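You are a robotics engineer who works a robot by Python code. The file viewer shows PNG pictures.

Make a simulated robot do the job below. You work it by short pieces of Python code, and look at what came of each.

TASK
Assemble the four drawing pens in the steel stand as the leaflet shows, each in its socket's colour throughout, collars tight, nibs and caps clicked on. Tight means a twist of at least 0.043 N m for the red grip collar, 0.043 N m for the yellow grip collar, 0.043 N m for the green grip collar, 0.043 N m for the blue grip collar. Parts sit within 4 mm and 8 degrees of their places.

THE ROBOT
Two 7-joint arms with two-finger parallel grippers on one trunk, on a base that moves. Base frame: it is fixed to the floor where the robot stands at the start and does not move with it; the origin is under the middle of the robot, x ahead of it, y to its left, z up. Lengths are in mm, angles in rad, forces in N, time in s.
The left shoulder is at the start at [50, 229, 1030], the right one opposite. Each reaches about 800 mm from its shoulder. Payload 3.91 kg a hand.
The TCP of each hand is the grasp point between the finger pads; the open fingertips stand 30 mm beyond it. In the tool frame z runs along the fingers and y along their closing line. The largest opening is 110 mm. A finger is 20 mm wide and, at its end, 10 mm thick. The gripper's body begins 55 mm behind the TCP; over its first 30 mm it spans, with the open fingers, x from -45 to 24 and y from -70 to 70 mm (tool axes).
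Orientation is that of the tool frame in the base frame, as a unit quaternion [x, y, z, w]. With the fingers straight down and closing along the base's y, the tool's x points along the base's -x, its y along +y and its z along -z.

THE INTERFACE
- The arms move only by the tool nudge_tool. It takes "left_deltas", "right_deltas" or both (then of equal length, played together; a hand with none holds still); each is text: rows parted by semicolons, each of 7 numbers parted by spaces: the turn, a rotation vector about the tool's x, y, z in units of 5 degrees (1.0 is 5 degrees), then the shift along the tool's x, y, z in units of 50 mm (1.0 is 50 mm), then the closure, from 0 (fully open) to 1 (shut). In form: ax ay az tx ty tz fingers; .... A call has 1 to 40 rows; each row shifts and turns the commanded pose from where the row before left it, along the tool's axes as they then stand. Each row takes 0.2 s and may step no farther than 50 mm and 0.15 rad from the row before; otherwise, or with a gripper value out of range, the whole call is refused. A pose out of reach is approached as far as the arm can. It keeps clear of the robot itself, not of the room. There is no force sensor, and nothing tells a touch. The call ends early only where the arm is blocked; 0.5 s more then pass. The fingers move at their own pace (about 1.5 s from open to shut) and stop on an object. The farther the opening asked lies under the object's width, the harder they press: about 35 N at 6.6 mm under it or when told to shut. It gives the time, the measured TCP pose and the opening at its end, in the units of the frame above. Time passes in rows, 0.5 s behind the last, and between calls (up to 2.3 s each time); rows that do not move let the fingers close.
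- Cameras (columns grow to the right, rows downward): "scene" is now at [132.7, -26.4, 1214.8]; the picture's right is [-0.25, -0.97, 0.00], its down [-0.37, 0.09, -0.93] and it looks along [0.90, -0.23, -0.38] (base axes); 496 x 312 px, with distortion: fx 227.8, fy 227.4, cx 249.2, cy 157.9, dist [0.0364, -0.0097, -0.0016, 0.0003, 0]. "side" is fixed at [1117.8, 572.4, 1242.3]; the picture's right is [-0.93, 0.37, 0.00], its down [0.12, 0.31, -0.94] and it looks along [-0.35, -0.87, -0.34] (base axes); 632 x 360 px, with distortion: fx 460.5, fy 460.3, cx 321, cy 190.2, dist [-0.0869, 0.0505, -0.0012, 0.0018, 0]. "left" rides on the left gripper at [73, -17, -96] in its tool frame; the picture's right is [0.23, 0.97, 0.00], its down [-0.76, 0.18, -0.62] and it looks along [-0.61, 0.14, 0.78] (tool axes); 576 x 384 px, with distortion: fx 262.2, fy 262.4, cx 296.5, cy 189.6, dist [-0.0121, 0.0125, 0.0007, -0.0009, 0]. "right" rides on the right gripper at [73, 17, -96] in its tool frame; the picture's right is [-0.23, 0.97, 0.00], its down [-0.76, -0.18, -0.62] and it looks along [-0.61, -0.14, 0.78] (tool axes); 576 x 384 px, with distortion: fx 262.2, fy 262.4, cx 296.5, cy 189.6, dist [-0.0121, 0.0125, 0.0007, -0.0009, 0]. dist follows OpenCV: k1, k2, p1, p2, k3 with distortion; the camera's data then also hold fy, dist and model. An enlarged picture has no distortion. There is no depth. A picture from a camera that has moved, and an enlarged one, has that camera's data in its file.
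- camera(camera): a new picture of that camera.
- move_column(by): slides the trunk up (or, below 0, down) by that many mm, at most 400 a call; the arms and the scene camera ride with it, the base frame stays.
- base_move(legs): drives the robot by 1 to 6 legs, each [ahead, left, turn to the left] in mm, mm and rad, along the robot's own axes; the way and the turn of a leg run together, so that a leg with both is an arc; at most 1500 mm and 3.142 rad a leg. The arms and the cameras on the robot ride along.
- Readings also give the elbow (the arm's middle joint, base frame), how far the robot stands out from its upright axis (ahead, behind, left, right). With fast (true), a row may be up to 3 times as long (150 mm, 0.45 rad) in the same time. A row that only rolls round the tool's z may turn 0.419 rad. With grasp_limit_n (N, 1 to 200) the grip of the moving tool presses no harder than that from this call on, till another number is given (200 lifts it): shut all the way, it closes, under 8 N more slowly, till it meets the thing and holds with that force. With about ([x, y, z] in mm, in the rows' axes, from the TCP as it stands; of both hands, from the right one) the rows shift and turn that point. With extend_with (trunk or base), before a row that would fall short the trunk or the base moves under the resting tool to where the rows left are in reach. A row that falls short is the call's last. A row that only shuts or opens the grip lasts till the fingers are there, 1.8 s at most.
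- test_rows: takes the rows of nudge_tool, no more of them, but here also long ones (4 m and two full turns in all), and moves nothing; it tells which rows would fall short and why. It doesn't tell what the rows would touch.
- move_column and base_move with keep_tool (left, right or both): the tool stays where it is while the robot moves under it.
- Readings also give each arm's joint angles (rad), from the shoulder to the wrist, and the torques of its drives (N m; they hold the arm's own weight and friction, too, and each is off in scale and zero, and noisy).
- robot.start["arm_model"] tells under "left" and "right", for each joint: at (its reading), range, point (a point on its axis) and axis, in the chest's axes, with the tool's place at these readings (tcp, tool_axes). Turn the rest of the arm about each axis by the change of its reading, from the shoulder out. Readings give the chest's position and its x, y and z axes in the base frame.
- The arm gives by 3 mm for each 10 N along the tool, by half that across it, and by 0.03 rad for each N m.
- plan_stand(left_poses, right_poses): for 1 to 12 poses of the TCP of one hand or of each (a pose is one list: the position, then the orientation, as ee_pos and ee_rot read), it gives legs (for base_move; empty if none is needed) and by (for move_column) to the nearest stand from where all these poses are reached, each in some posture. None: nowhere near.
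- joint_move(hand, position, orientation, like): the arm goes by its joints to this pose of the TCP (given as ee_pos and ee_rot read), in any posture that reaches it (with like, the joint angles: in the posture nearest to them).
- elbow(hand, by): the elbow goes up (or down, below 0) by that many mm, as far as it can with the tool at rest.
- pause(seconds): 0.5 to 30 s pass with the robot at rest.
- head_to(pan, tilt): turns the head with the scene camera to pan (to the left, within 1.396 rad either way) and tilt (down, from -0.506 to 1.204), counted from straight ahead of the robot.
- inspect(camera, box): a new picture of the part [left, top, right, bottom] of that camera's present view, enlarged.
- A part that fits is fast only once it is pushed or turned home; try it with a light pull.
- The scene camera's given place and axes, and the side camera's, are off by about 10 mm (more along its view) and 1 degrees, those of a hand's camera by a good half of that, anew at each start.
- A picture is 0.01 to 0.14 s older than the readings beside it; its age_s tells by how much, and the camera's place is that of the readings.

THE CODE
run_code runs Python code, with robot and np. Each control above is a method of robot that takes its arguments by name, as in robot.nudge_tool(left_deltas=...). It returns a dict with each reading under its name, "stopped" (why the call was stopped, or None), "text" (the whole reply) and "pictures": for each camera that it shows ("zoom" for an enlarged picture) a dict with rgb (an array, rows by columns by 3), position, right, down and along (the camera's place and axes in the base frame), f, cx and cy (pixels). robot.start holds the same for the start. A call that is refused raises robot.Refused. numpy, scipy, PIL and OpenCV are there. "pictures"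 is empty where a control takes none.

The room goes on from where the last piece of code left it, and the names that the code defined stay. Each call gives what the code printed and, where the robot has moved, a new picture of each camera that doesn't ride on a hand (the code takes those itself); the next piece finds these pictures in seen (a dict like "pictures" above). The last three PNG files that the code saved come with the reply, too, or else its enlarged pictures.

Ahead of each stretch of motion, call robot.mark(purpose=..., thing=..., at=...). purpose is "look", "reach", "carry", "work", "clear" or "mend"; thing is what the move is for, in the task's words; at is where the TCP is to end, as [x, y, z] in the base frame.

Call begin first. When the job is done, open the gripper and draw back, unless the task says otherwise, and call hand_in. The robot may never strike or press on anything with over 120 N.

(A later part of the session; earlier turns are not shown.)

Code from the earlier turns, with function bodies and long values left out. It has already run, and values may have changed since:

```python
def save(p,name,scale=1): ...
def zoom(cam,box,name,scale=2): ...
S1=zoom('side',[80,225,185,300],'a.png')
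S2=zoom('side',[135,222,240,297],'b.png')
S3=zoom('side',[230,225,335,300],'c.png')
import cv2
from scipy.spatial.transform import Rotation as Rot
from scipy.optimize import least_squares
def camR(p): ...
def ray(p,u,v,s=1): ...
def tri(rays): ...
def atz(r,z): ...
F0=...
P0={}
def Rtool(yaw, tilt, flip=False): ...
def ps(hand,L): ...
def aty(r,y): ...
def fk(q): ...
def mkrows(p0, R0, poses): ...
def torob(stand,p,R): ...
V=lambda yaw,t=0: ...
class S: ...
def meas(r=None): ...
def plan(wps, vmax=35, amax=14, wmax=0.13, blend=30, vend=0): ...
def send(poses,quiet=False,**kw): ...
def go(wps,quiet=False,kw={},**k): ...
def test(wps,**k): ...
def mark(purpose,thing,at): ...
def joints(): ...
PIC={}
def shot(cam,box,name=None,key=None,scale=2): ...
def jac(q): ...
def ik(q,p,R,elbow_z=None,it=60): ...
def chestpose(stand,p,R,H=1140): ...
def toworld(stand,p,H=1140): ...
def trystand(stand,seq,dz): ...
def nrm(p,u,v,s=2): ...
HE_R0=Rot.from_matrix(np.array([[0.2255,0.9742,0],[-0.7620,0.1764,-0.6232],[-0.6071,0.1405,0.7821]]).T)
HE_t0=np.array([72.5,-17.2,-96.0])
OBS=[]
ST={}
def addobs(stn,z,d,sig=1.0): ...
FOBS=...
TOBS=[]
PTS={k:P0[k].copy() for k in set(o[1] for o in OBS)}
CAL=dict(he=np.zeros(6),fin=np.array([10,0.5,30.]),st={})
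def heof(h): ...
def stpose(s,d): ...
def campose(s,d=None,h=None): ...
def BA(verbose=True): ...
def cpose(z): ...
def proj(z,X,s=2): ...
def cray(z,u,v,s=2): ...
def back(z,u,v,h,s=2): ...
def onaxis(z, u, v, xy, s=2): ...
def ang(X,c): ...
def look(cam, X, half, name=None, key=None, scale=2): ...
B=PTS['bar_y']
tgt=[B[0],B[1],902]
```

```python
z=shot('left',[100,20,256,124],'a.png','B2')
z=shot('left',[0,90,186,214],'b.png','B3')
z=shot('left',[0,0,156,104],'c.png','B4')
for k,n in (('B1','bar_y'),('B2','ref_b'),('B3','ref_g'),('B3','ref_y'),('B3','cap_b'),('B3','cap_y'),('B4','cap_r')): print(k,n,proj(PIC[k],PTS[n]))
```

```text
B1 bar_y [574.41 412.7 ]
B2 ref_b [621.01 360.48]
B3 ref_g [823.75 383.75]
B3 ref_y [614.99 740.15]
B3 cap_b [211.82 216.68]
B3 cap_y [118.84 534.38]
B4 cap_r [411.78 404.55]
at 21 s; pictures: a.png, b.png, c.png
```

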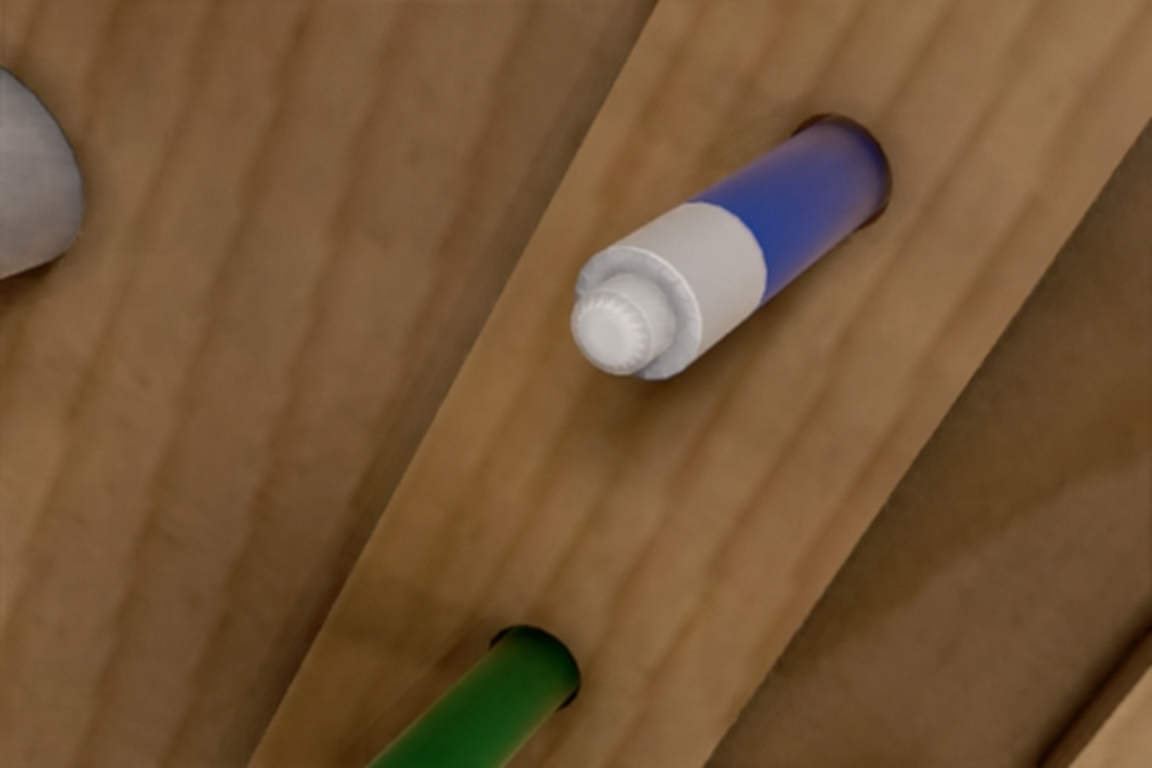

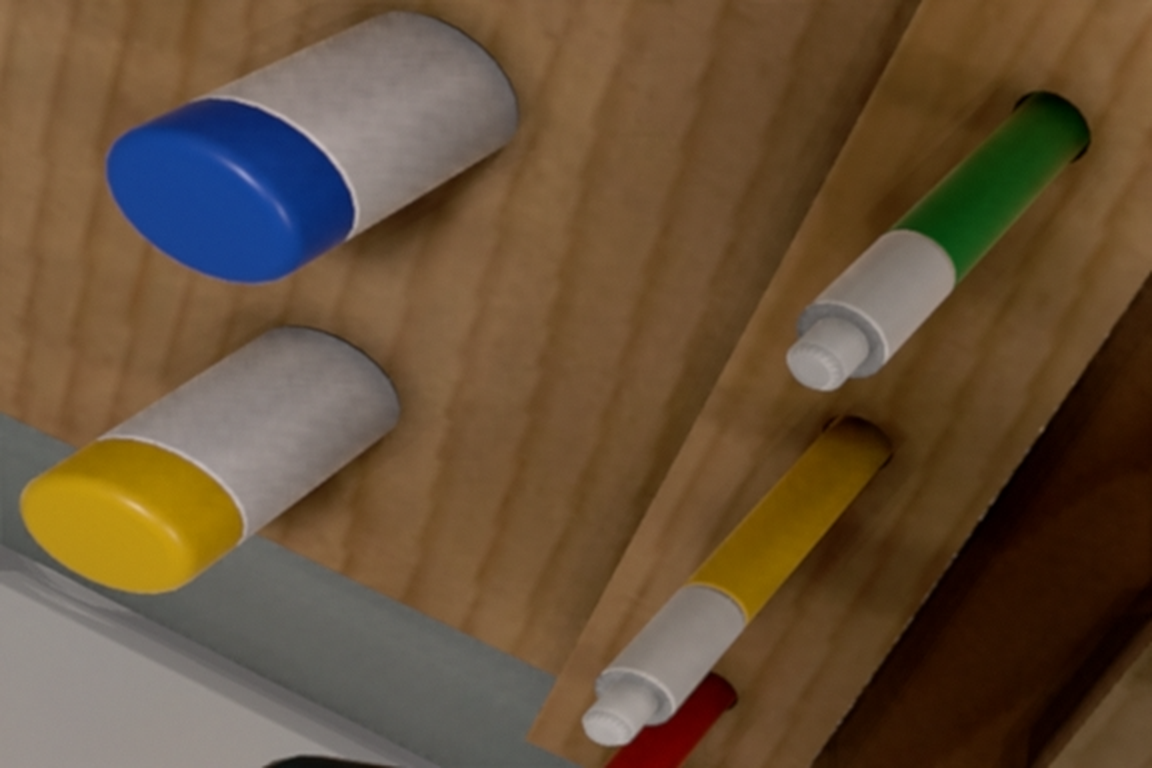

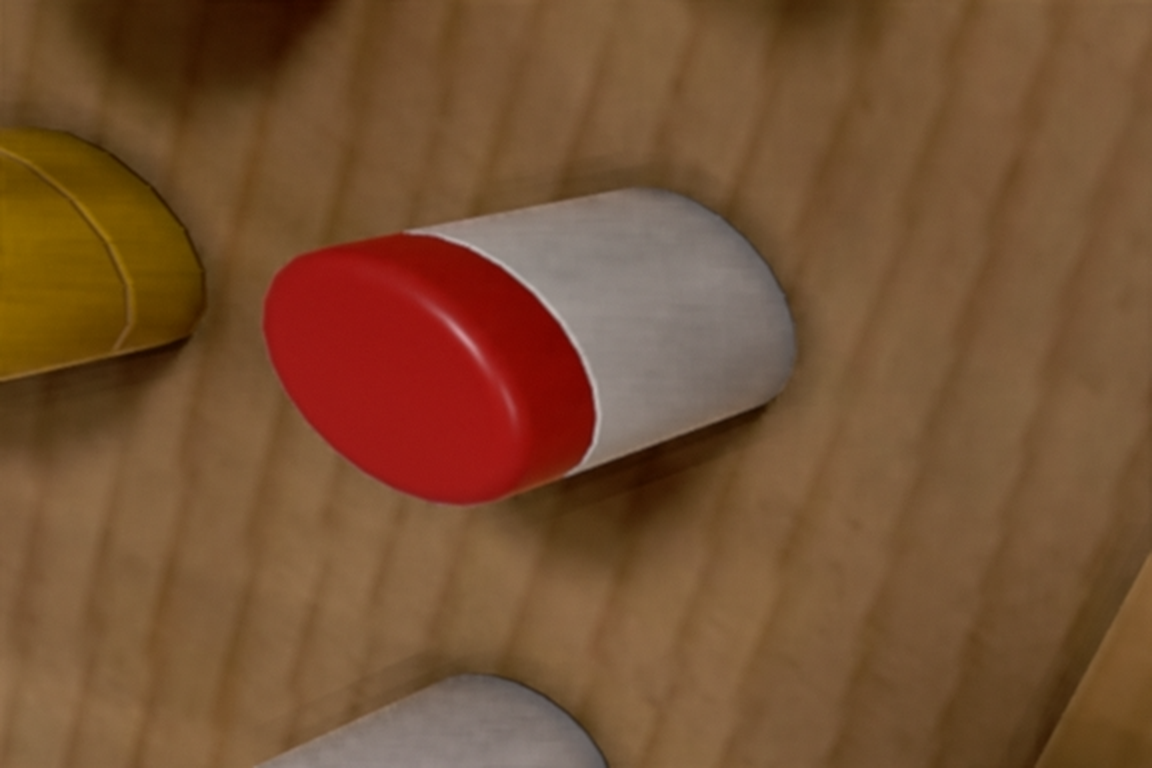

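```python
addobs('B',PIC['B1'],dict(bar_y=(575,399),blk_top=(923,73)))
addobs('B',PIC['B2'],dict(ref_b=(607,335)),1.5)
addobs('B',PIC['B3'],dict(ref_g=(811,370),ref_y=(605,727)),1.2)
addobs('B',PIC['B3'],dict(cap_b=(198,213),cap_y=(104,538)),3)
addobs('B',PIC['B4'],dict(cap_r=(388,384)),4)
for k in ('B1','B2','B3','B4'): PIC[k]['stn']='B'
FOBS+=[(nrm(PIC['B1'],u,v),sx,sy,32.4) for u,v,sx,sy in [(360,339,1,-1),(830,441,1,1),(754,667,-1,1)]]
zz=PIC['B_side']
TOBS=[('side','B',np.array(tp),nrm(zz,u,v),1.5/zz['f']) for tp,u,v in [([-9.8,-17.2,30],515,269),([9.8,-17.2,30],617,232),([-9.8,17.2,30],655,334)]]
zz=PIC['A_side']; TOBS+=[('side','A',np.array([-9.8,-20.1,30]),nrm(zz,416,588),1.5/zz['f'])]
BA()
print('bar y',[ang(back(PIC['B1'],u,v,PTS['bar_y'][2]-8),PTS['bar_y']) for u,v in [(488,383),(503,297),(595,267),(667,330)]])
p,R=stpose('B',CAL['st']['B']); print('barrel in tool',R.inv().apply(PTS['bar_y']-p))
```

```text
rms 0.4170641327845031 fing [-0.46  0.04  0.25  1.52  1.1   0.36 -0.82  2.57  0.6  -0.32 -1.39 -0.13  0.2  -2.2  -0.24 -0.    0.09 -0.07  1.46 -2.79 -0.78  0.43 -0.44 -2.11 -0.24  0.08
 -0.66  0.59] 
he [ 0.24  5.61 -0.7   0.92 -0.1  -1.2 ] fin [ 9.88  0.86 29.91]
side [-4.09  5.26  1.66 -2.51  1.02  2.72]
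scene0 [ 4.45 -3.32 -1.87  0.94 -1.69  0.83]
A [-0.21 -0.27  0.11 -0.17  0.02 -0.17]
scene1 [ 3.06 -1.16 -1.59  0.48 -1.13  0.02]
B [ 0.2   0.27 -0.11  0.15  0.01 -0.02]
bar_b [1156.23 -183.17  855.4 ]
bar_g [1216.11 -181.69  855.4 ]
bar_r [1096.41 -184.97  855.41]
bar_y [1036.29 -186.74  855.42]
blk_bot [1006.45 -170.37  788.09]
blk_top [1005.94 -170.21  807.57]
cap_b [1160.15 -313.31  828.37]
cap_g [1040.38 -316.67  828.37]
cap_r [1100.33 -314.84  828.34]
cap_y [1218.56 -311.42  828.4 ]
col_b [1204.52 -390.48  821.61]
col_g [1115.06 -406.93  821.62]
col_r [1090.48 -354.1   821.62]
col_y [1134.05 -358.14  821.63]
nib_1 [1224.3  -431.77  815.62]
nib_2 [1164.23 -433.27  815.64]
nib_3 [1104.42 -435.1   815.63]
nib_4 [1044.58 -437.01  815.63]
ref_b [1038.26 -251.73  867.61]
ref_g [1098.34 -249.94  867.61]
ref_r [1218.23 -246.36  867.62]
ref_y [1158.   -248.17  867.59]
soc_b [ 888.27 -352.05  813.53]
soc_g [ 891.86 -296.45  813.53]
soc_r [ 899.19 -184.59  813.52]
soc_y [ 895.49 -240.62  813.53]
bar y [(np.float64(-28.4), np.float64(7.94)), (np.float64(-88.1), np.float64(7.95)), (np.float64(-148.7), np.float64(8.04)), (np.float64(150.5), np.float64(7.97))]
barrel in tool [-0.21 -0.17 47.78]
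at 21 s; pictures: none, as the robot has not moved
```

```python
def bias():
    p,R=meas(); return p-S.p,R*S.R.inv()
def comp(p,R,w,*a,k=1.0):
    bp,bR=bias(); return (np.array(p,float)-k*bp,Rot.from_rotvec(-k*bR.as_rotvec())*R,w)+a
def grip(w,n=None,hold=0):
    kw={} if n is None else dict(grasp_limit_n=n)
    return send([(S.p,S.R,1-w/110)]*(1+hold),**kw)
def show():
    p,R=meas(); print('meas',p,'tilt(x,y) of axis deg',np.degrees(-R.apply([0,0,1])[:2]),'yaw',round(np.degrees(np.arctan2(*(-R.apply([1,0,0]))[[1,0]])),2),'open',S.last['left_opening'])
B=PTS['bar_y']
mark('reach','yellow barrel',[B[0],B[1],856])
go([comp([B[0],B[1],856],V(31.6),32)],vmax=20,amax=8); show(); joints()
z=look('left',B+[0,0,-15],32,'a.png','C1'); print(proj(z,B))
z=look('side',B+[0,0,-25],40,'b.png','C_side')
```

```text
t22.3 cmd [1037.08 -185.99  854.7 ] meas-cmd [ 0.82 -1.11  0.8 ] rot(deg) [-0.09  0.33 -0.26] open 32.4 rows 5
meas [1037.9 -187.1  855.5] tilt(x,y) of axis deg [-0.11 -0.03] yaw 31.21 open 32.4
q [1.805, 1.927, -2.03, 1.74, -1.696, 1.351, -1.503] tau [3.04, -1.92, 6.12, 1.97, 0.07, -0.04, -0.15] elbow [885.4, 62.8, 1114.4] chest [397.4, -138.5, 1142.5]
[570.68 493.19]
at 22 s; pictures: scene, side, a.png, b.png
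```

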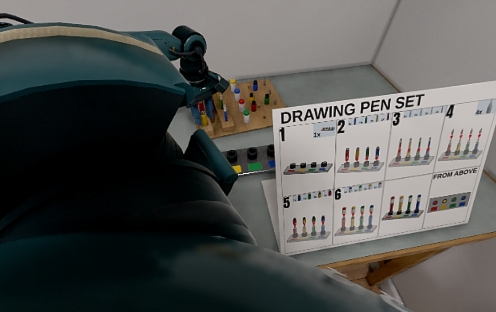

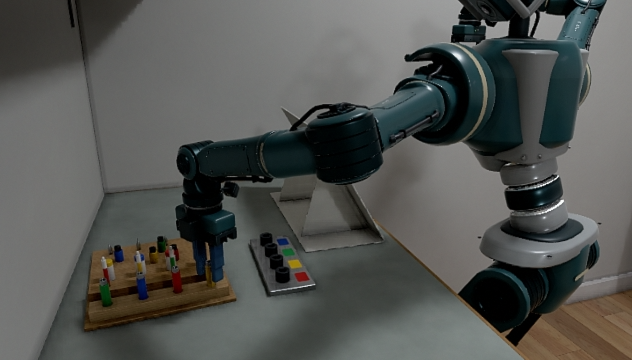

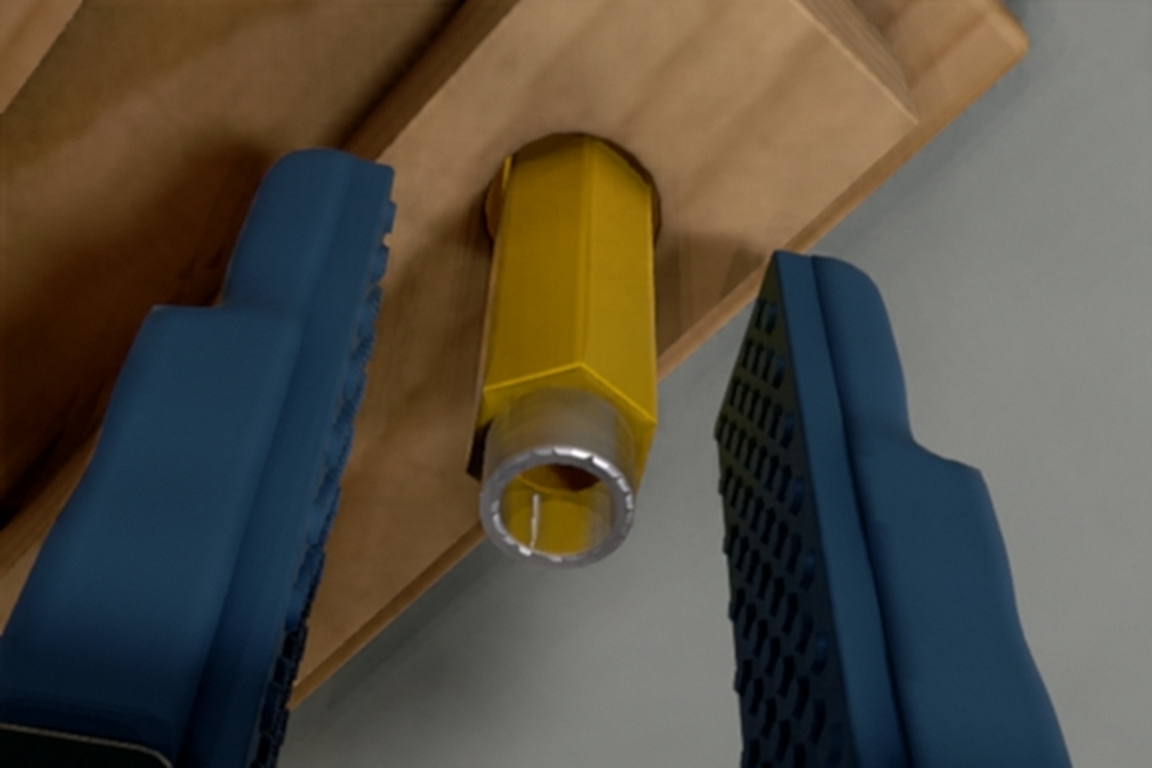

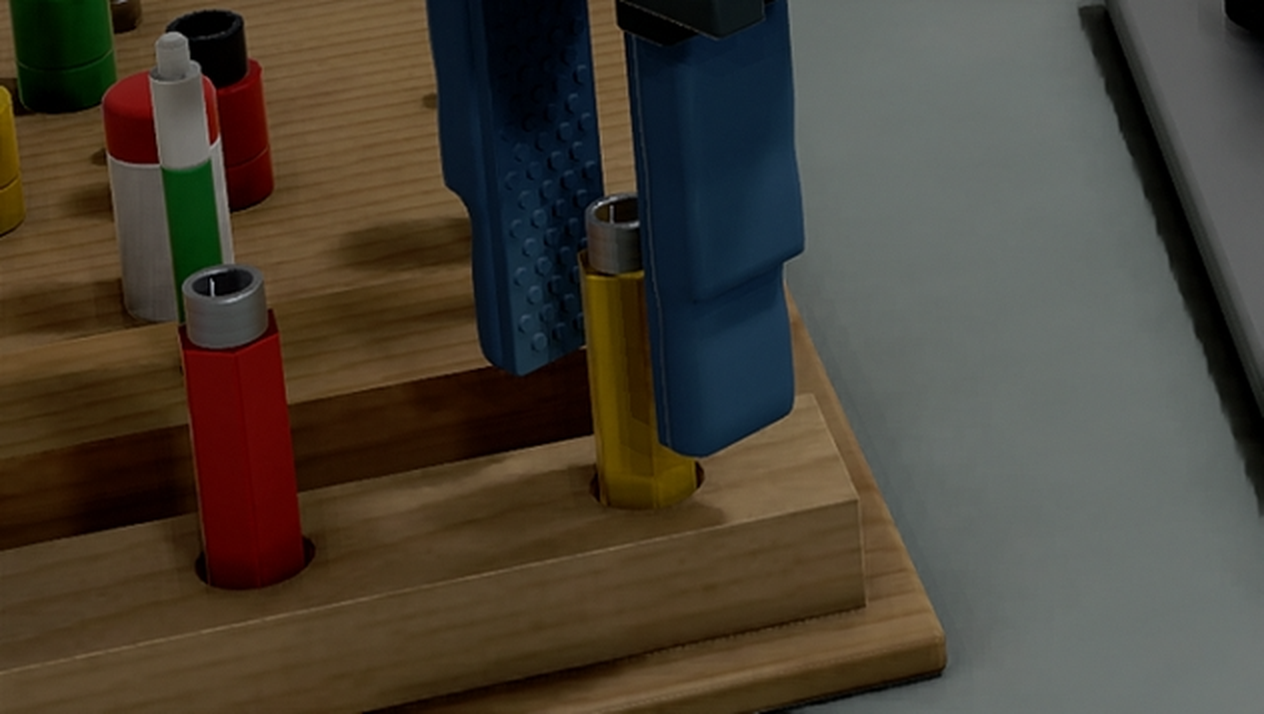

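```python
addobs('C',PIC['C1'],dict(bar_y=(558,507),blk_top=(918,121)))
PIC['C1']['stn']='C'
zz=PIC['C_side']; TOBS+=[('side','C',np.array(tp),nrm(zz,u,v),1.5/zz['f']) for tp,u,v in [([-9.8,-17.2,30],521,377),([-9.8,17.2,30],661,443)]]
import inspect as _i
SIGP=0.8
_src=_i.getsource(BA) if False else None
def BA(verbose=True):
    sts=list(ST);pk=sorted(set(o[1] for o in OBS))
    for s in sts: CAL['st'].setdefault(s,np.zeros(6))
    x0=np.r_[CAL['he'],CAL['fin'],np.concatenate([CAL['st'][s] for s in sts]),np.concatenate([PTS[k] for k in pk])]
    oi=np.array([sts.index(o[0]) for o in OBS]);pi=np.array([pk.index(o[1]) for o in OBS]);xy=np.array([o[2] for o in OBS]);sg=np.array([o[3] for o in OBS])
    def unpack(x): return x[:6],x[6:9],x[9:9+6*len(sts)].reshape(-1,6),x[9+6*len(sts):].reshape(-1,3)
    def res(x,parts=False):
        h,fin,D,X=unpack(x);cp=[campose(s,d,h) for s,d in zip(sts,D)]
        C=np.array([c[0] for c in cp]);M=np.array([c[1].as_matrix() for c in cp])
        c=np.einsum('nji,nj->ni',M[oi],X[pi]-C[oi]);r1=(c[:,:2]/c[:,2:]-xy)/sg[:,None]
        t,Rc=heof(h);r2=[];Mc=Rc.as_matrix()
        for n,sx,sy,w in FOBS:
            c=Mc.T@(np.array([sx*fin[0],sy*(w/2+fin[1]),fin[2]])-t);r2+=list((c[:2]/c[2]-n)*1000/1.5)
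        for s,hs,tp,n,sig in TOBS:
            p,R=stpose(hs,D[sts.index(hs)]);i=sts.index(s);c=M[i].T@(p+R.apply(tp)-C[i]);r2+=list((c[:2]/c[2]-n)/sig)
        r3=[h[:3]/6,h[3:]/2,(fin-[10,.5,30])/[.5,.7,.3]]
        for s,d in zip(sts,D): r3.append(d/([SIGP]*3+[.35,.35,.35] if ST[s][0]=='hand' else [12,12,12,4,4,4]))
        for g in ('bar','ref','cap','col','nib','soc'):
            zz=np.array([X[i,2] for i,k in enumerate(pk) if k[:4]==g+'_' and len(k)==5]); r3.append((zz-zz.mean())/.1)
        Q=dict(zip(pk,X));n=np.linalg.norm
        r3.append(np.array([n(Q['bar_g']-Q['bar_y'])-180,n(Q['ref_r']-Q['ref_b'])-180,n(Q['nib_1']-Q['nib_4'])-180,n(Q['soc_r']-Q['soc_b'])-168])/.2)
        if parts: return r1,np.array(r2)
        return np.concatenate([r1.ravel(),r2]+r3)
    sol=least_squares(res,x0,loss='soft_l1',f_scale=2)
    h,fin,D,X=unpack(sol.x);CAL['he']=h;CAL['fin']=fin
    for s,d in zip(sts,D): CAL['st'][s]=d
    for k,x in zip(pk,X): PTS[k]=x
    r1,r2=res(sol.x,True)
    print('rms',np.sqrt((r1**2).mean()),'fing rms',np.sqrt((r2**2).mean()),'he',h,'fin',fin)
    for s in sts: print(s,CAL['st'][s])
    for o,r in zip(OBS,r1):
        if np.abs(r).max()>2: print('  big',o[0],o[1],r)
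    if verbose:
        for k in pk: print(k,PTS[k])
BA(False)
p,R=stpose('C',CAL['st']['C']); print('true',p,'cmd',S.p,'barrel',PTS['bar_y'],'in tool',R.inv().apply(PTS['bar_y']-p))
print('B true-cmd',stpose('B',CAL['st']['B'])[0]-S.log[-2][0])
```

```text
rms 0.41300575493611574 fing rms 0.7751424905447927 he [ 0.38  5.46 -0.69  0.66  0.04 -1.15] fin [ 9.89  0.86 29.85]
side [-3.12  5.8   2.25 -2.47  1.04  2.65]
scene0 [ 4.06 -3.78 -1.53  1.03 -1.73  0.94]
A [-0.01 -0.45  0.34 -0.08 -0.02 -0.11]
scene1 [ 3.17 -1.51 -1.03  0.58 -1.12  0.1 ]
B [ 0.78  0.32  0.02  0.09  0.01 -0.01]
C [-0.78  0.11 -0.36  0.01  0.03  0.  ]
true [1037.12 -186.99  855.14] cmd [1037.08 -185.99  854.7 ] barrel [1036.89 -186.69  855.6 ] in tool [ 0.04  0.37 -0.47]
B true-cmd [-0.01 -0.42  1.32]
at 22 s; pictures: none, as the robot has not moved
```

```python
grip(0,20)
z=look('left',B+[0,0,-15],32,None,'C2')
So=PTS['soc_y']; YAW=-3.75
mark('carry','yellow barrel',[So[0],So[1],859])
go([(S.p+[0,0,52],S.R,0,20),([So[0],So[1]+.6,905],V(YAW),0),([So[0],So[1]+.6,885],V(YAW),0,12)],blend=22); show(); joints()
z=look('left',So+[0,0,8],26,'a.png','D1'); print(proj(z,So))
z=look('side',So+[0,0,25],40,'b.png','D_side'); print(proj(z,So))
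z=shot('left',None,'c.png','D_full')
```

```text
t23.4 cmd [1037.08 -185.99  854.7 ] meas-cmd [ 0.82 -1.11  0.9 ] rot(deg) [-0.05  0.22 -0.26] open 13.5 rows 1
t26.1 cmd [ 895.91 -240.06  885.  ] meas-cmd [ 0.19 -0.34 -0.7 ] rot(deg) [ 0.    0.11 -0.26] open 13.4 rows 11
meas [ 896.1 -240.4  884.3] tilt(x,y) of axis deg [ 0.11 -0.  ] yaw -4.01 open 13.4
q [1.733, 1.894, -1.951, 2.241, -1.752, 1.426, -1.593] tau [3.29, -0.29, 5.08, 2.26, -0.03, -0.12, -0.1] elbow [891.3, 59.7, 1125.4] chest [397.4, -138.5, 1142.6]
[578.66 335.94]
[639.98 486.54]
at 26 s; pictures: scene, side, a.png, b.png, c.png
```

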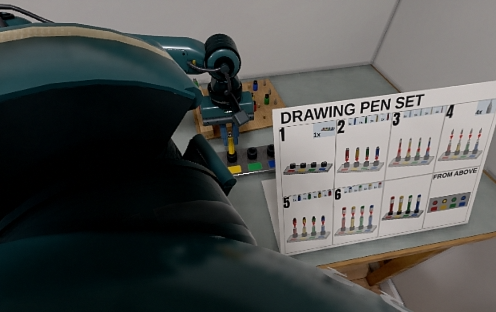

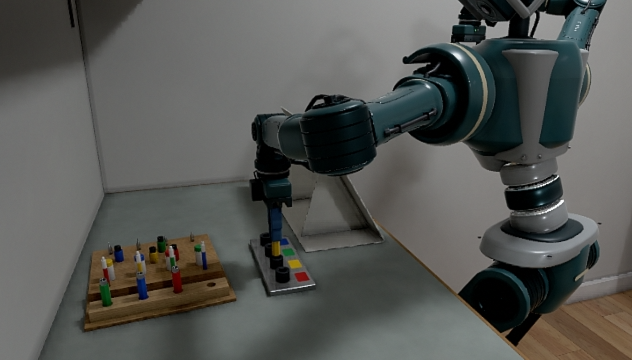

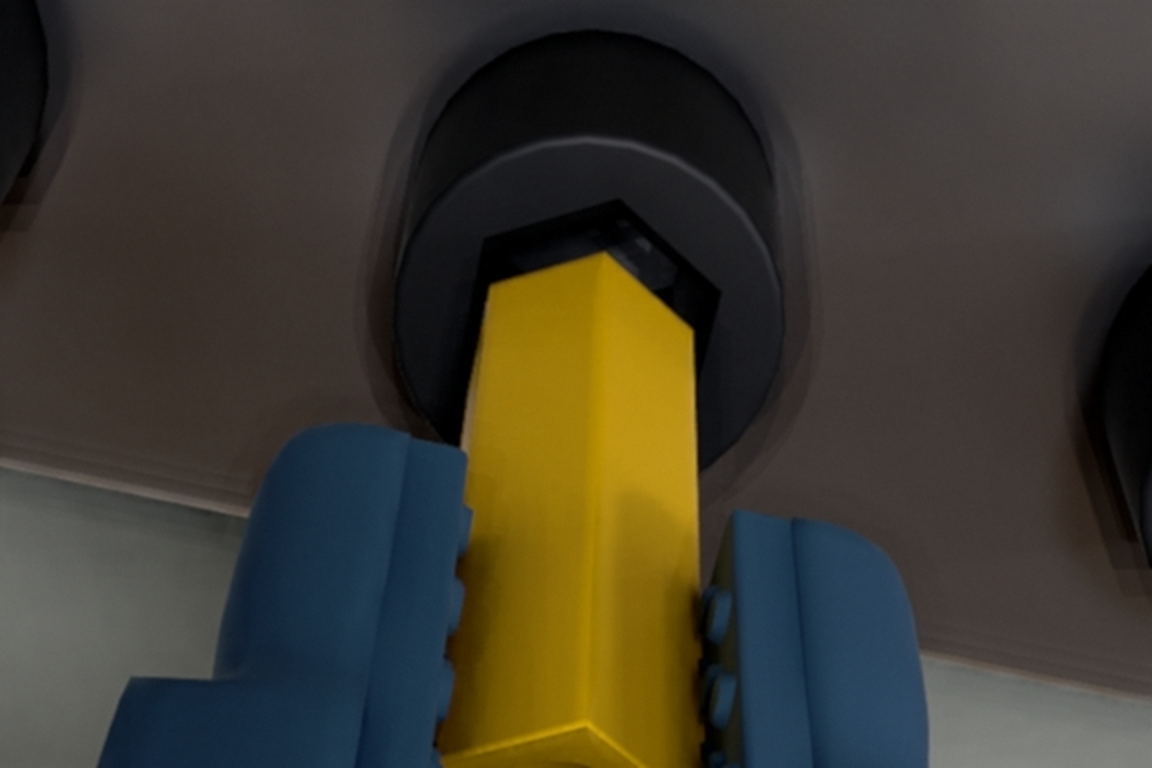

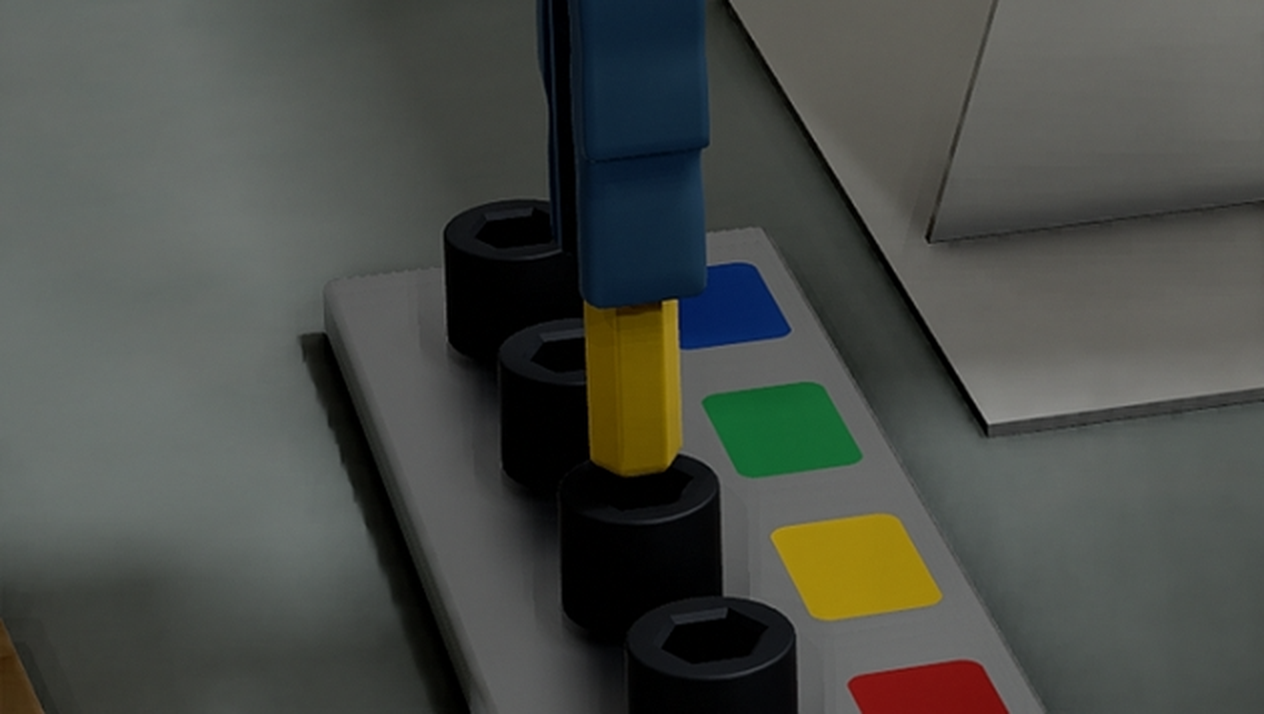

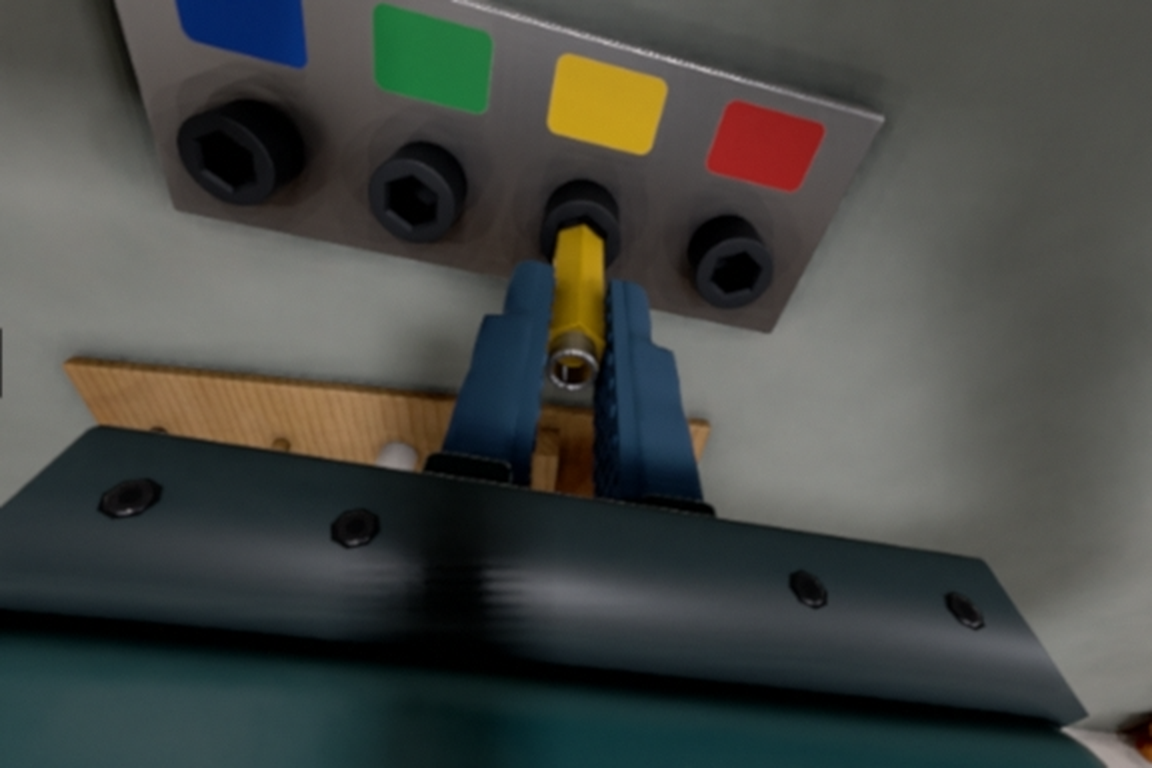

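```python
from scipy import ndimage as ndi
CO='rygb'
def sframe():
    e=PTS['soc_r']-PTS['soc_b'];e[2]=0;e/=np.linalg.norm(e);return np.array([e[1],-e[0],0]),e
def colmask(rgb,c):
    a=rgb.astype(float);r,g,b=a[...,0],a[...,1],a[...,2]
    return {'r':r-(g+b)/2-np.abs(g-b)*1.5,'y':np.minimum(r,g*1.2)-b,'g':g-r*.7-b*.3,'b':b-r}[c]
def labcorners(z,c):
    ex,ey=sframe();cen=PTS['soc_'+c]+ex*LABX;cen[2]=791.7
    m=ndi.gaussian_filter(colmask(np.asarray(z['rgb']),c),0.7)
    u,v=proj(z,cen,1)
    if not(3<u<m.shape[1]-4 and 3<v<m.shape[0]-4): return {}
    lines={}
    for nm,d,t,h,ht in (('x+',ex,ey,LABA,LABB),('x-',-ex,ey,LABA,LABB),('y+',ey,ex,LABB,LABA),('y-',-ey,ex,LABB,LABA)):
        pts=[]
        for s in np.linspace(-ht+5,ht-5,25):
            k=np.linspace(-4,4,161);uv=proj(z,cen+t*s+np.outer(h+k,d),1)
            if uv.min()<1 or uv[:,0].max()>m.shape[1]-2 or uv[:,1].max()>m.shape[0]-2: continue
            pr=ndi.map_coordinates(m,uv[:,::-1].T,order=1);hi=np.median(pr[:15]);lo=np.median(pr[-15:])
            if hi-lo<25: continue
            i=np.argmax(pr<(hi+lo)/2)
            if i<1: continue
            f=(pr[i-1]-(hi+lo)/2)/(pr[i-1]-pr[i]);pts.append(uv[i-1]*(1-f)+uv[i]*f)
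        if len(pts)>=18:
            pts=np.array(pts);mu=pts.mean(0);n=np.linalg.svd(pts-mu)[2][1]
            if np.abs((pts-mu)@n).max()<1.2: lines[nm]=(n,n@mu)
    out={}
    for a in('x+','x-'):
        for b in('y+','y-'):
            if a in lines and b in lines:
                uv=np.linalg.solve([lines[a][0],lines[b][0]],[lines[a][1],lines[b][1]]);out['lab'+c+a+b]=tuple((uv+.5)*2-.5)
    return out
ex,ey=sframe()
for u,v in [(640,40),(920,160),(845,368),(575,255)]:
    X=back(PIC['A1'],u,v,791.7)-PTS['soc_r'];print(X@ex,X@ey)
LABX,LABA,LABB=-35,13,18
def labshots(cols=CO):
    ex,ey=sframe();out=[]
    for c in cols:
        cen=PTS['soc_'+c]+ex*LABX;cen[2]=791.7
        z=look('left',cen,27); d=labcorners(z,c); out.append((z,d))
    return out
LS=labshots()
for z,d in LS: print({k:np.round(v,1) for k,v in d.items()},[ (round((back(z,*v,791.7)-PTS['soc_'+k[3]])@ex,1),round((back(z,*v,791.7)-PTS['soc_'+k[3]])@ey,1)) for k,v in d.items()])
z=look('left',PTS['soc_r'],22,'a.png','D2');z=look('left',PTS['soc_g'],22,'b.png','D3');z=look('left',PTS['soc_b'],22,'c.png','D4')
```

```text
-49.034480770700256 -17.8354880977137
-49.67645034457123 17.149360627874675
-26.329185617632447 17.67395462364508
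-26.146823394222814 -17.994185768603245
{} []
{} []
{} []
{} []
at 26 s; pictures: a.png, b.png, c.png
```

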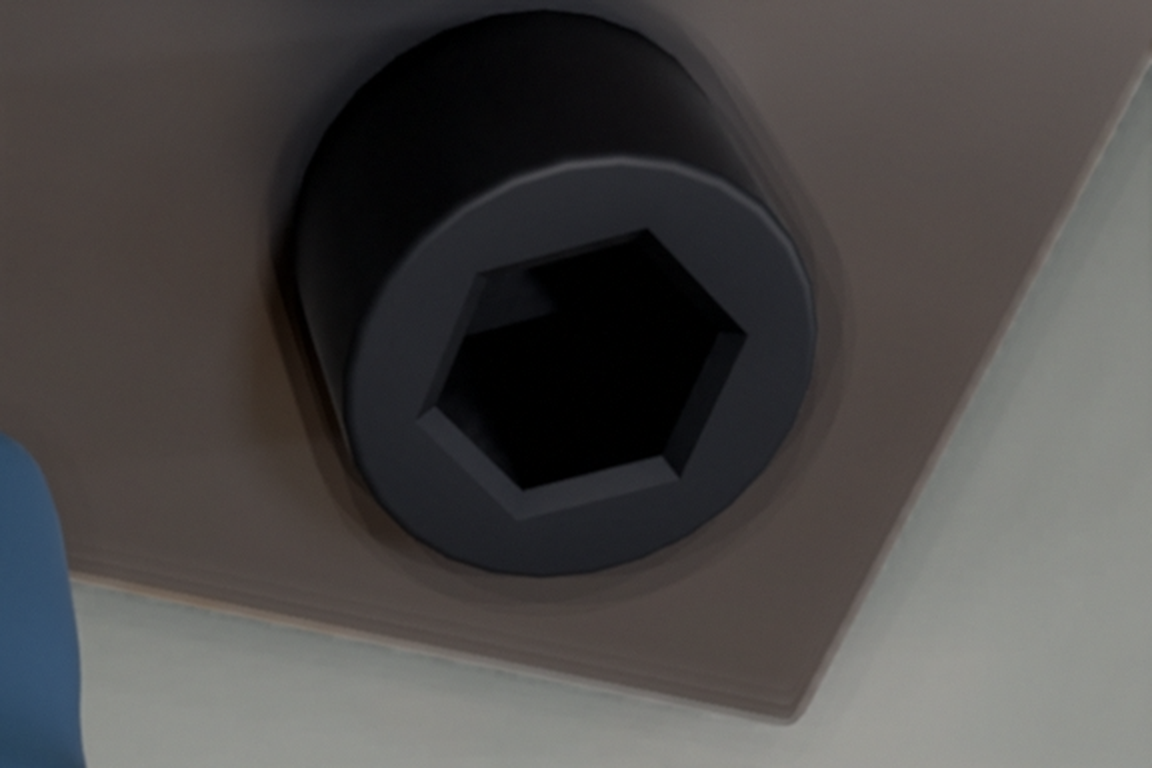

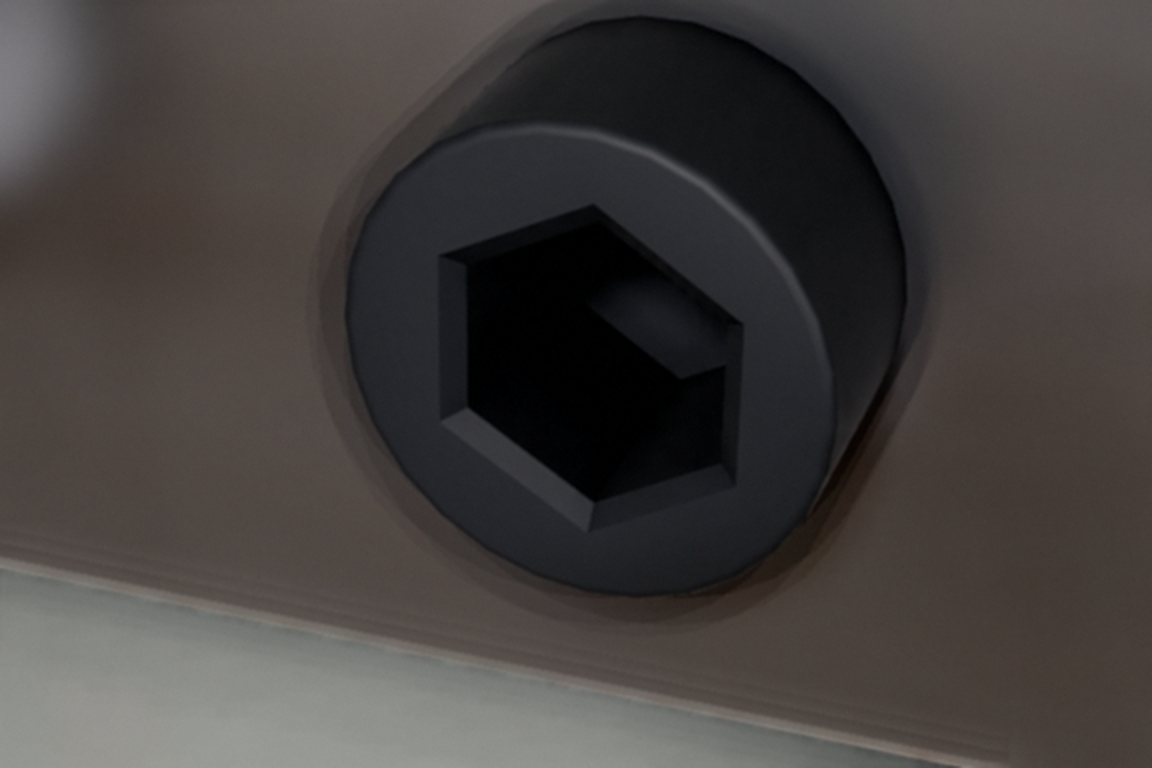

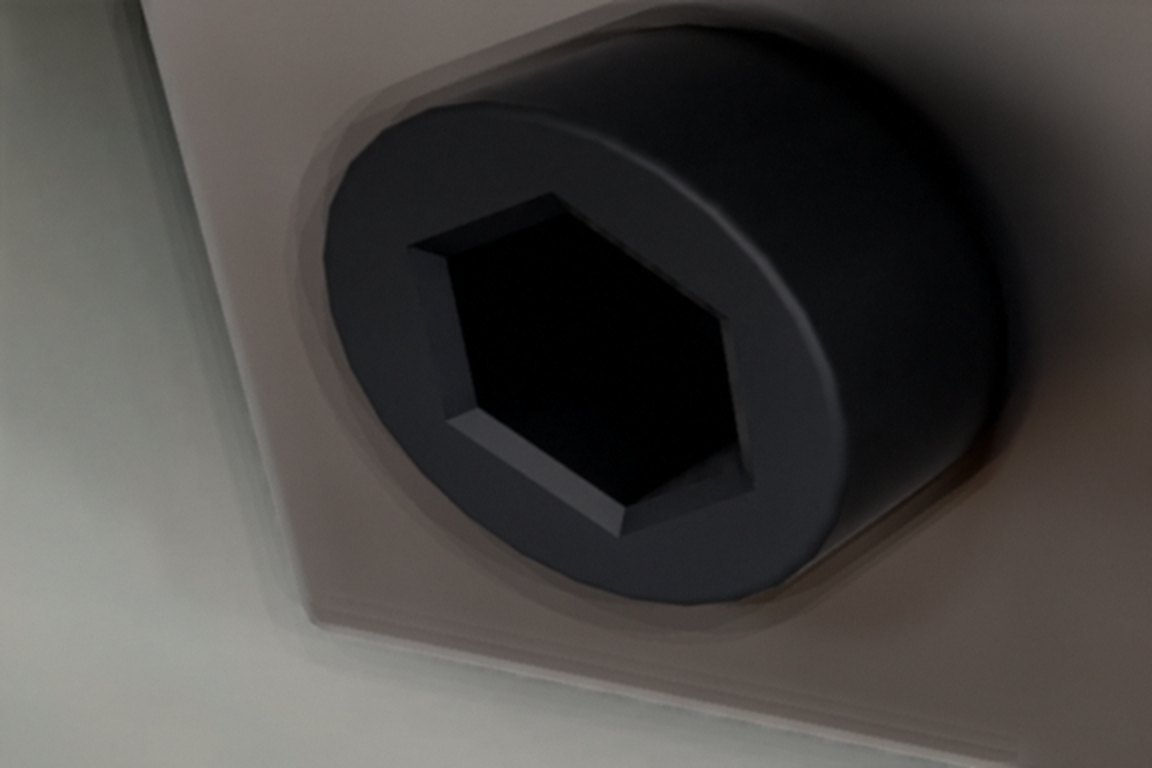

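```python
LABX,LABA,LABB=-38,12,18
def hexc(v):
    v=np.array(v,float);A=[];b=[]
    for i in range(3):
        d=v[i+3]-v[i];n=np.array([d[1],-d[0]])/np.linalg.norm(d);A.append(n);b.append(n@v[i])
    return tuple(np.linalg.lstsq(np.array(A),np.array(b),rcond=None)[0])
LS=labshots()
def addlab(stn,z,d,sig=.4):
    for k,v in d.items():
        if k not in PTS: PTS[k]=back(z,*v,791.7)
    if d: addobs(stn,z,d,sig)
for z,d in LS:
    print([ (k,round((back(z,*v,791.7)-PTS['soc_'+k[3]])@ex,1),round((back(z,*v,791.7)-PTS['soc_'+k[3]])@ey,1)) for k,v in d.items()])
    addlab('D',z,d)
for c in CO:
    d=labcorners(S3,c); print(c,len(d)); addlab('side',S3,d,.5)
for c in 'ry':
    d=labcorners(PIC['A1'],c); print(c,len(d)); addlab('A',PIC['A1'],d)
addobs('D',PIC['D2'],dict(soc_r=hexc([(647,228),(748,334),(680,477),(517,520),(417,420),(477,273)])))
addobs('D',PIC['D3'],dict(soc_g=hexc([(593,204),(743,323),(737,484),(589,533),(440,422),(439,255)])))
addobs('D',PIC['D4'],dict(soc_b=hexc([(553,192),(731,319),(754,487),(619,538),(446,421),(408,245)])))
BA(False)
for k in sorted(PTS):
    if k[:3]=='lab': X=PTS[k]-PTS['soc_'+k[3]]; print(k,round(X@ex,2),round(X@ey,2),round(PTS[k][2],2))
for c in CO: print(PTS['soc_'+c])
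PIC['D1']['stn']='D'
So=PTS['soc_y']
print('true',stpose('D',CAL['st']['D'])[0],'cmd',S.p)
print('socket',[back(PIC['D1'],u,v,So[2])-So for u,v in [(483,239),(621,198),(721,292)]])
print('side',[onaxis(PIC['D_side'],u,v,So) for u,v in [(590,459),(683,447),(558,495),(720,485),(585,305),(678,300)]])
for h in (816.5,817.5): print(h,[back(PIC['D1'],u,v,h)-So for u,v in [(489,285),(605,251),(694,330)]])
```

```text
[('labrx+y+', np.float64(-26.6), np.float64(18.0)), ('labrx+y-', np.float64(-26.7), np.float64(-17.8)), ('labrx-y+', np.float64(-50.1), np.float64(18.1)), ('labrx-y-', np.float64(-50.2), np.float64(-17.7))]
[('labyx+y+', np.float64(-26.7), np.float64(18.5)), ('labyx+y-', np.float64(-26.8), np.float64(-17.4)), ('labyx-y+', np.float64(-50.2), np.float64(18.6)), ('labyx-y-', np.float64(-50.3), np.float64(-17.3))]
[('labgx+y+', np.float64(-26.9), np.float64(18.5)), ('labgx+y-', np.float64(-27.1), np.float64(-17.3))]
[('labbx+y+', np.float64(-27.1), np.float64(18.5))]
r 4
y 4
g 4
b 4
r 4
y 1
rms 0.3614213573709069 fing rms 0.7793599967024676 he [ 0.55  5.29 -0.68  0.41  0.2  -1.07] fin [ 9.9   0.88 29.84]
side [-1.71  5.97  2.52 -2.39  1.13  2.32]
scene0 [ 4.06 -3.65 -1.69  1.16 -1.76  0.89]
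A [-0.19 -0.37  0.13 -0.05  0.03 -0.23]
scene1 [ 3.   -1.87 -1.21  0.85 -1.15  0.08]
B [ 0.73  0.43 -0.15  0.1   0.03 -0.05]
C [-0.83  0.27 -0.52  0.01  0.03  0.  ]
D [ 0.24 -0.33  0.54 -0.02 -0.07  0.12]
labbx+y+ -26.48 18.12 792.32
labbx+y- -27.43 -22.59 789.97
labbx-y+ -51.61 10.14 788.41
labbx-y- -49.85 -17.06 792.55
labgx+y+ -26.35 17.92 792.22
labgx+y- -26.43 -17.93 792.14
labgx-y+ -50.59 14.55 790.43
labgx-y- -50.11 -18.6 791.83
labrx+y+ -26.28 17.75 792.02
labrx+y- -26.37 -18.16 792.05
labrx-y+ -49.8 17.77 792.05
labrx-y- -49.89 -18.1 792.05
labyx+y+ -26.16 17.97 792.13
labyx+y- -26.26 -17.95 792.12
labyx-y+ -49.7 18.03 792.14
labyx-y- -49.79 -17.88 792.16
[ 899.65 -184.44  813.44]
[ 895.72 -240.4   813.45]
[ 892.08 -296.15  813.46]
[ 888.38 -352.02  813.45]
true [ 896.34 -240.73  884.84] cmd [ 895.91 -240.06  885.  ]
socket [array([-5.12, -8.07,  0.  ]), array([-9.52,  0.88,  0.  ]), array([-4.04,  8.82,  0.  ])]
side [(np.float64(819.18), -8.37), (np.float64(820.62), 7.65), (np.float64(812.67), -14.08), (np.float64(813.08), 13.83), (np.float64(848.33), -8.24), (np.float64(848.48), 7.58)]
816.5 [array([-3.19, -7.25,  3.05]), array([-6.87,  0.23,  3.05]), array([-2.27,  7.18,  3.05])]
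817.5 [array([-3.61, -7.25,  4.05]), array([-7.27,  0.18,  4.05]), array([-2.7 ,  7.09,  4.05])]
at 26 s; pictures: 100_zoom.png, 101_zoom.png, 102_zoom.png
```

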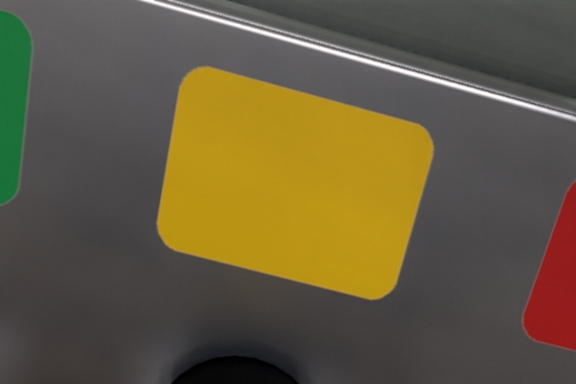

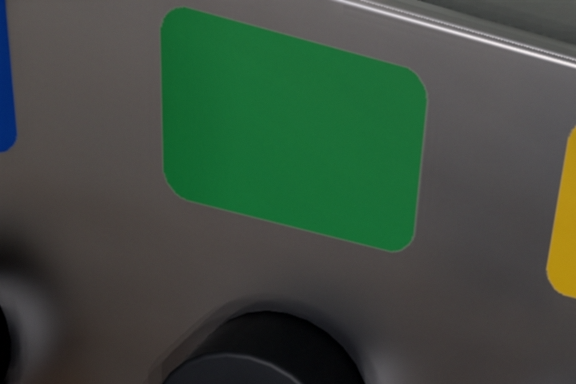

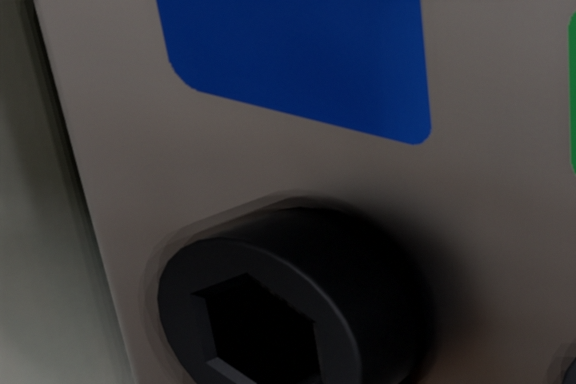

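```python
PIC['D3']['stn']='D'
a=np.radians(56.25); print('floor',onaxis(PIC['D3'],680,379,PTS['soc_g'][:2]+8.45*np.array([np.cos(a),np.sin(a)])))
# rigid stand model
sc=np.mean([PTS['soc_'+c] for c in CO],axis=0); ex,ey=sframe()
SOC={c:sc+ey*(84-56*i) for i,c in enumerate(CO)}
LAB={'lab'+c+a+b:np.r_[(SOC[c]+ex*xa+ey*yb)[:2],792.1] for c in CO for a,xa in(('x+',-26.3),('x-',-49.8)) for b,yb in(('y+',17.95),('y-',-17.95))}
print({c:SOC[c]-PTS['soc_'+c] for c in CO}, np.degrees(np.arctan2(ex[1],ex[0])))
def locate(cols=CO,extra=[],quiet=False):
    # true tool pose from the labels in the hand camera
    obs=[(LAB[k],nrm(z,*v),.4/z['f']) for z,d in labshots(cols) for k,v in d.items()]+extra
    p0,R0=meas();t,Rc=heof(CAL['he'])
    def res(d):
        R=Rot.from_rotvec(d[3:]/200)*R0;C=p0+d[:3]+R.apply(t);M=(R*Rc).as_matrix()
        r=[((M.T@(X-C))[:2]/(M.T@(X-C))[2]-n)/s for X,n,s in obs]
        return np.r_[np.ravel(r),d/[1,1,1,.3,.3,.3]]
    s=least_squares(res,np.zeros(6),loss='soft_l1');d=s.x
    S.tp,S.tR=p0+d[:3],Rot.from_rotvec(d[3:]/200)*R0;S.cam=(S.tp+S.tR.apply(t),S.tR*Rc)
    if not quiet: print('located',len(obs),'rms %.2f'%np.sqrt(np.mean(s.fun[:-6]**2)) if obs else '','true',S.tp,'true-cmd',S.tp-S.p,'lean',np.degrees(S.tR.apply([0,0,1])[:2]))
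    return S.tp,S.tR
locate()
mark('carry','yellow barrel',[So[0],So[1],859])
go([(S.p+[0,.5,-3],S.R,0,6),(S.p+[0,.5,-22],S.R,0,8)],amax=5,blend=1); show(); joints()
locate()
z=look('side',So+[0,0,15],40,'a.png','E_side')
z=look('left',So+[0,0,8],26,'b.png','E1')
```

```text
floor (np.float64(806.7), 4.41)
{'r': array([-0.06, -0.01,  0.01]), 'y': array([ 0.11,  0.09, -0.  ]), 'g': array([ 0.  , -0.04, -0.01]), 'b': array([-0.06, -0.04,  0.  ])} -3.8471419626144354
located 11 rms 0.58 true [ 896.37 -240.55  885.19] true-cmd [ 0.45 -0.48  0.19] lean [-0.13 -0.03]
t27.3 cmd [ 895.91 -239.56  863.  ] meas-cmd [-1.11 -0.64  0.8 ] rot(deg) [ 0.    0.11 -0.26] open 13.4 rows 5
meas [ 894.8 -240.2  863.8] tilt(x,y) of axis deg [ 0.11 -0.  ] yaw -4.01 open 13.4
q [1.705, 1.878, -1.998, 2.224, -1.787, 1.36, -1.587] tau [3.42, -0.85, 4.72, 2.25, 0.13, -0.27, -0.13] elbow [892.5, 50.5, 1120.3] chest [396.7, -138.6, 1138.8]
located 13 rms 0.58 true [ 896.22 -240.14  863.2 ] true-cmd [ 0.3  -0.57  0.2 ] lean [-0.13 -0.01]
at 27 s; pictures: scene, side, a.png, b.png
```

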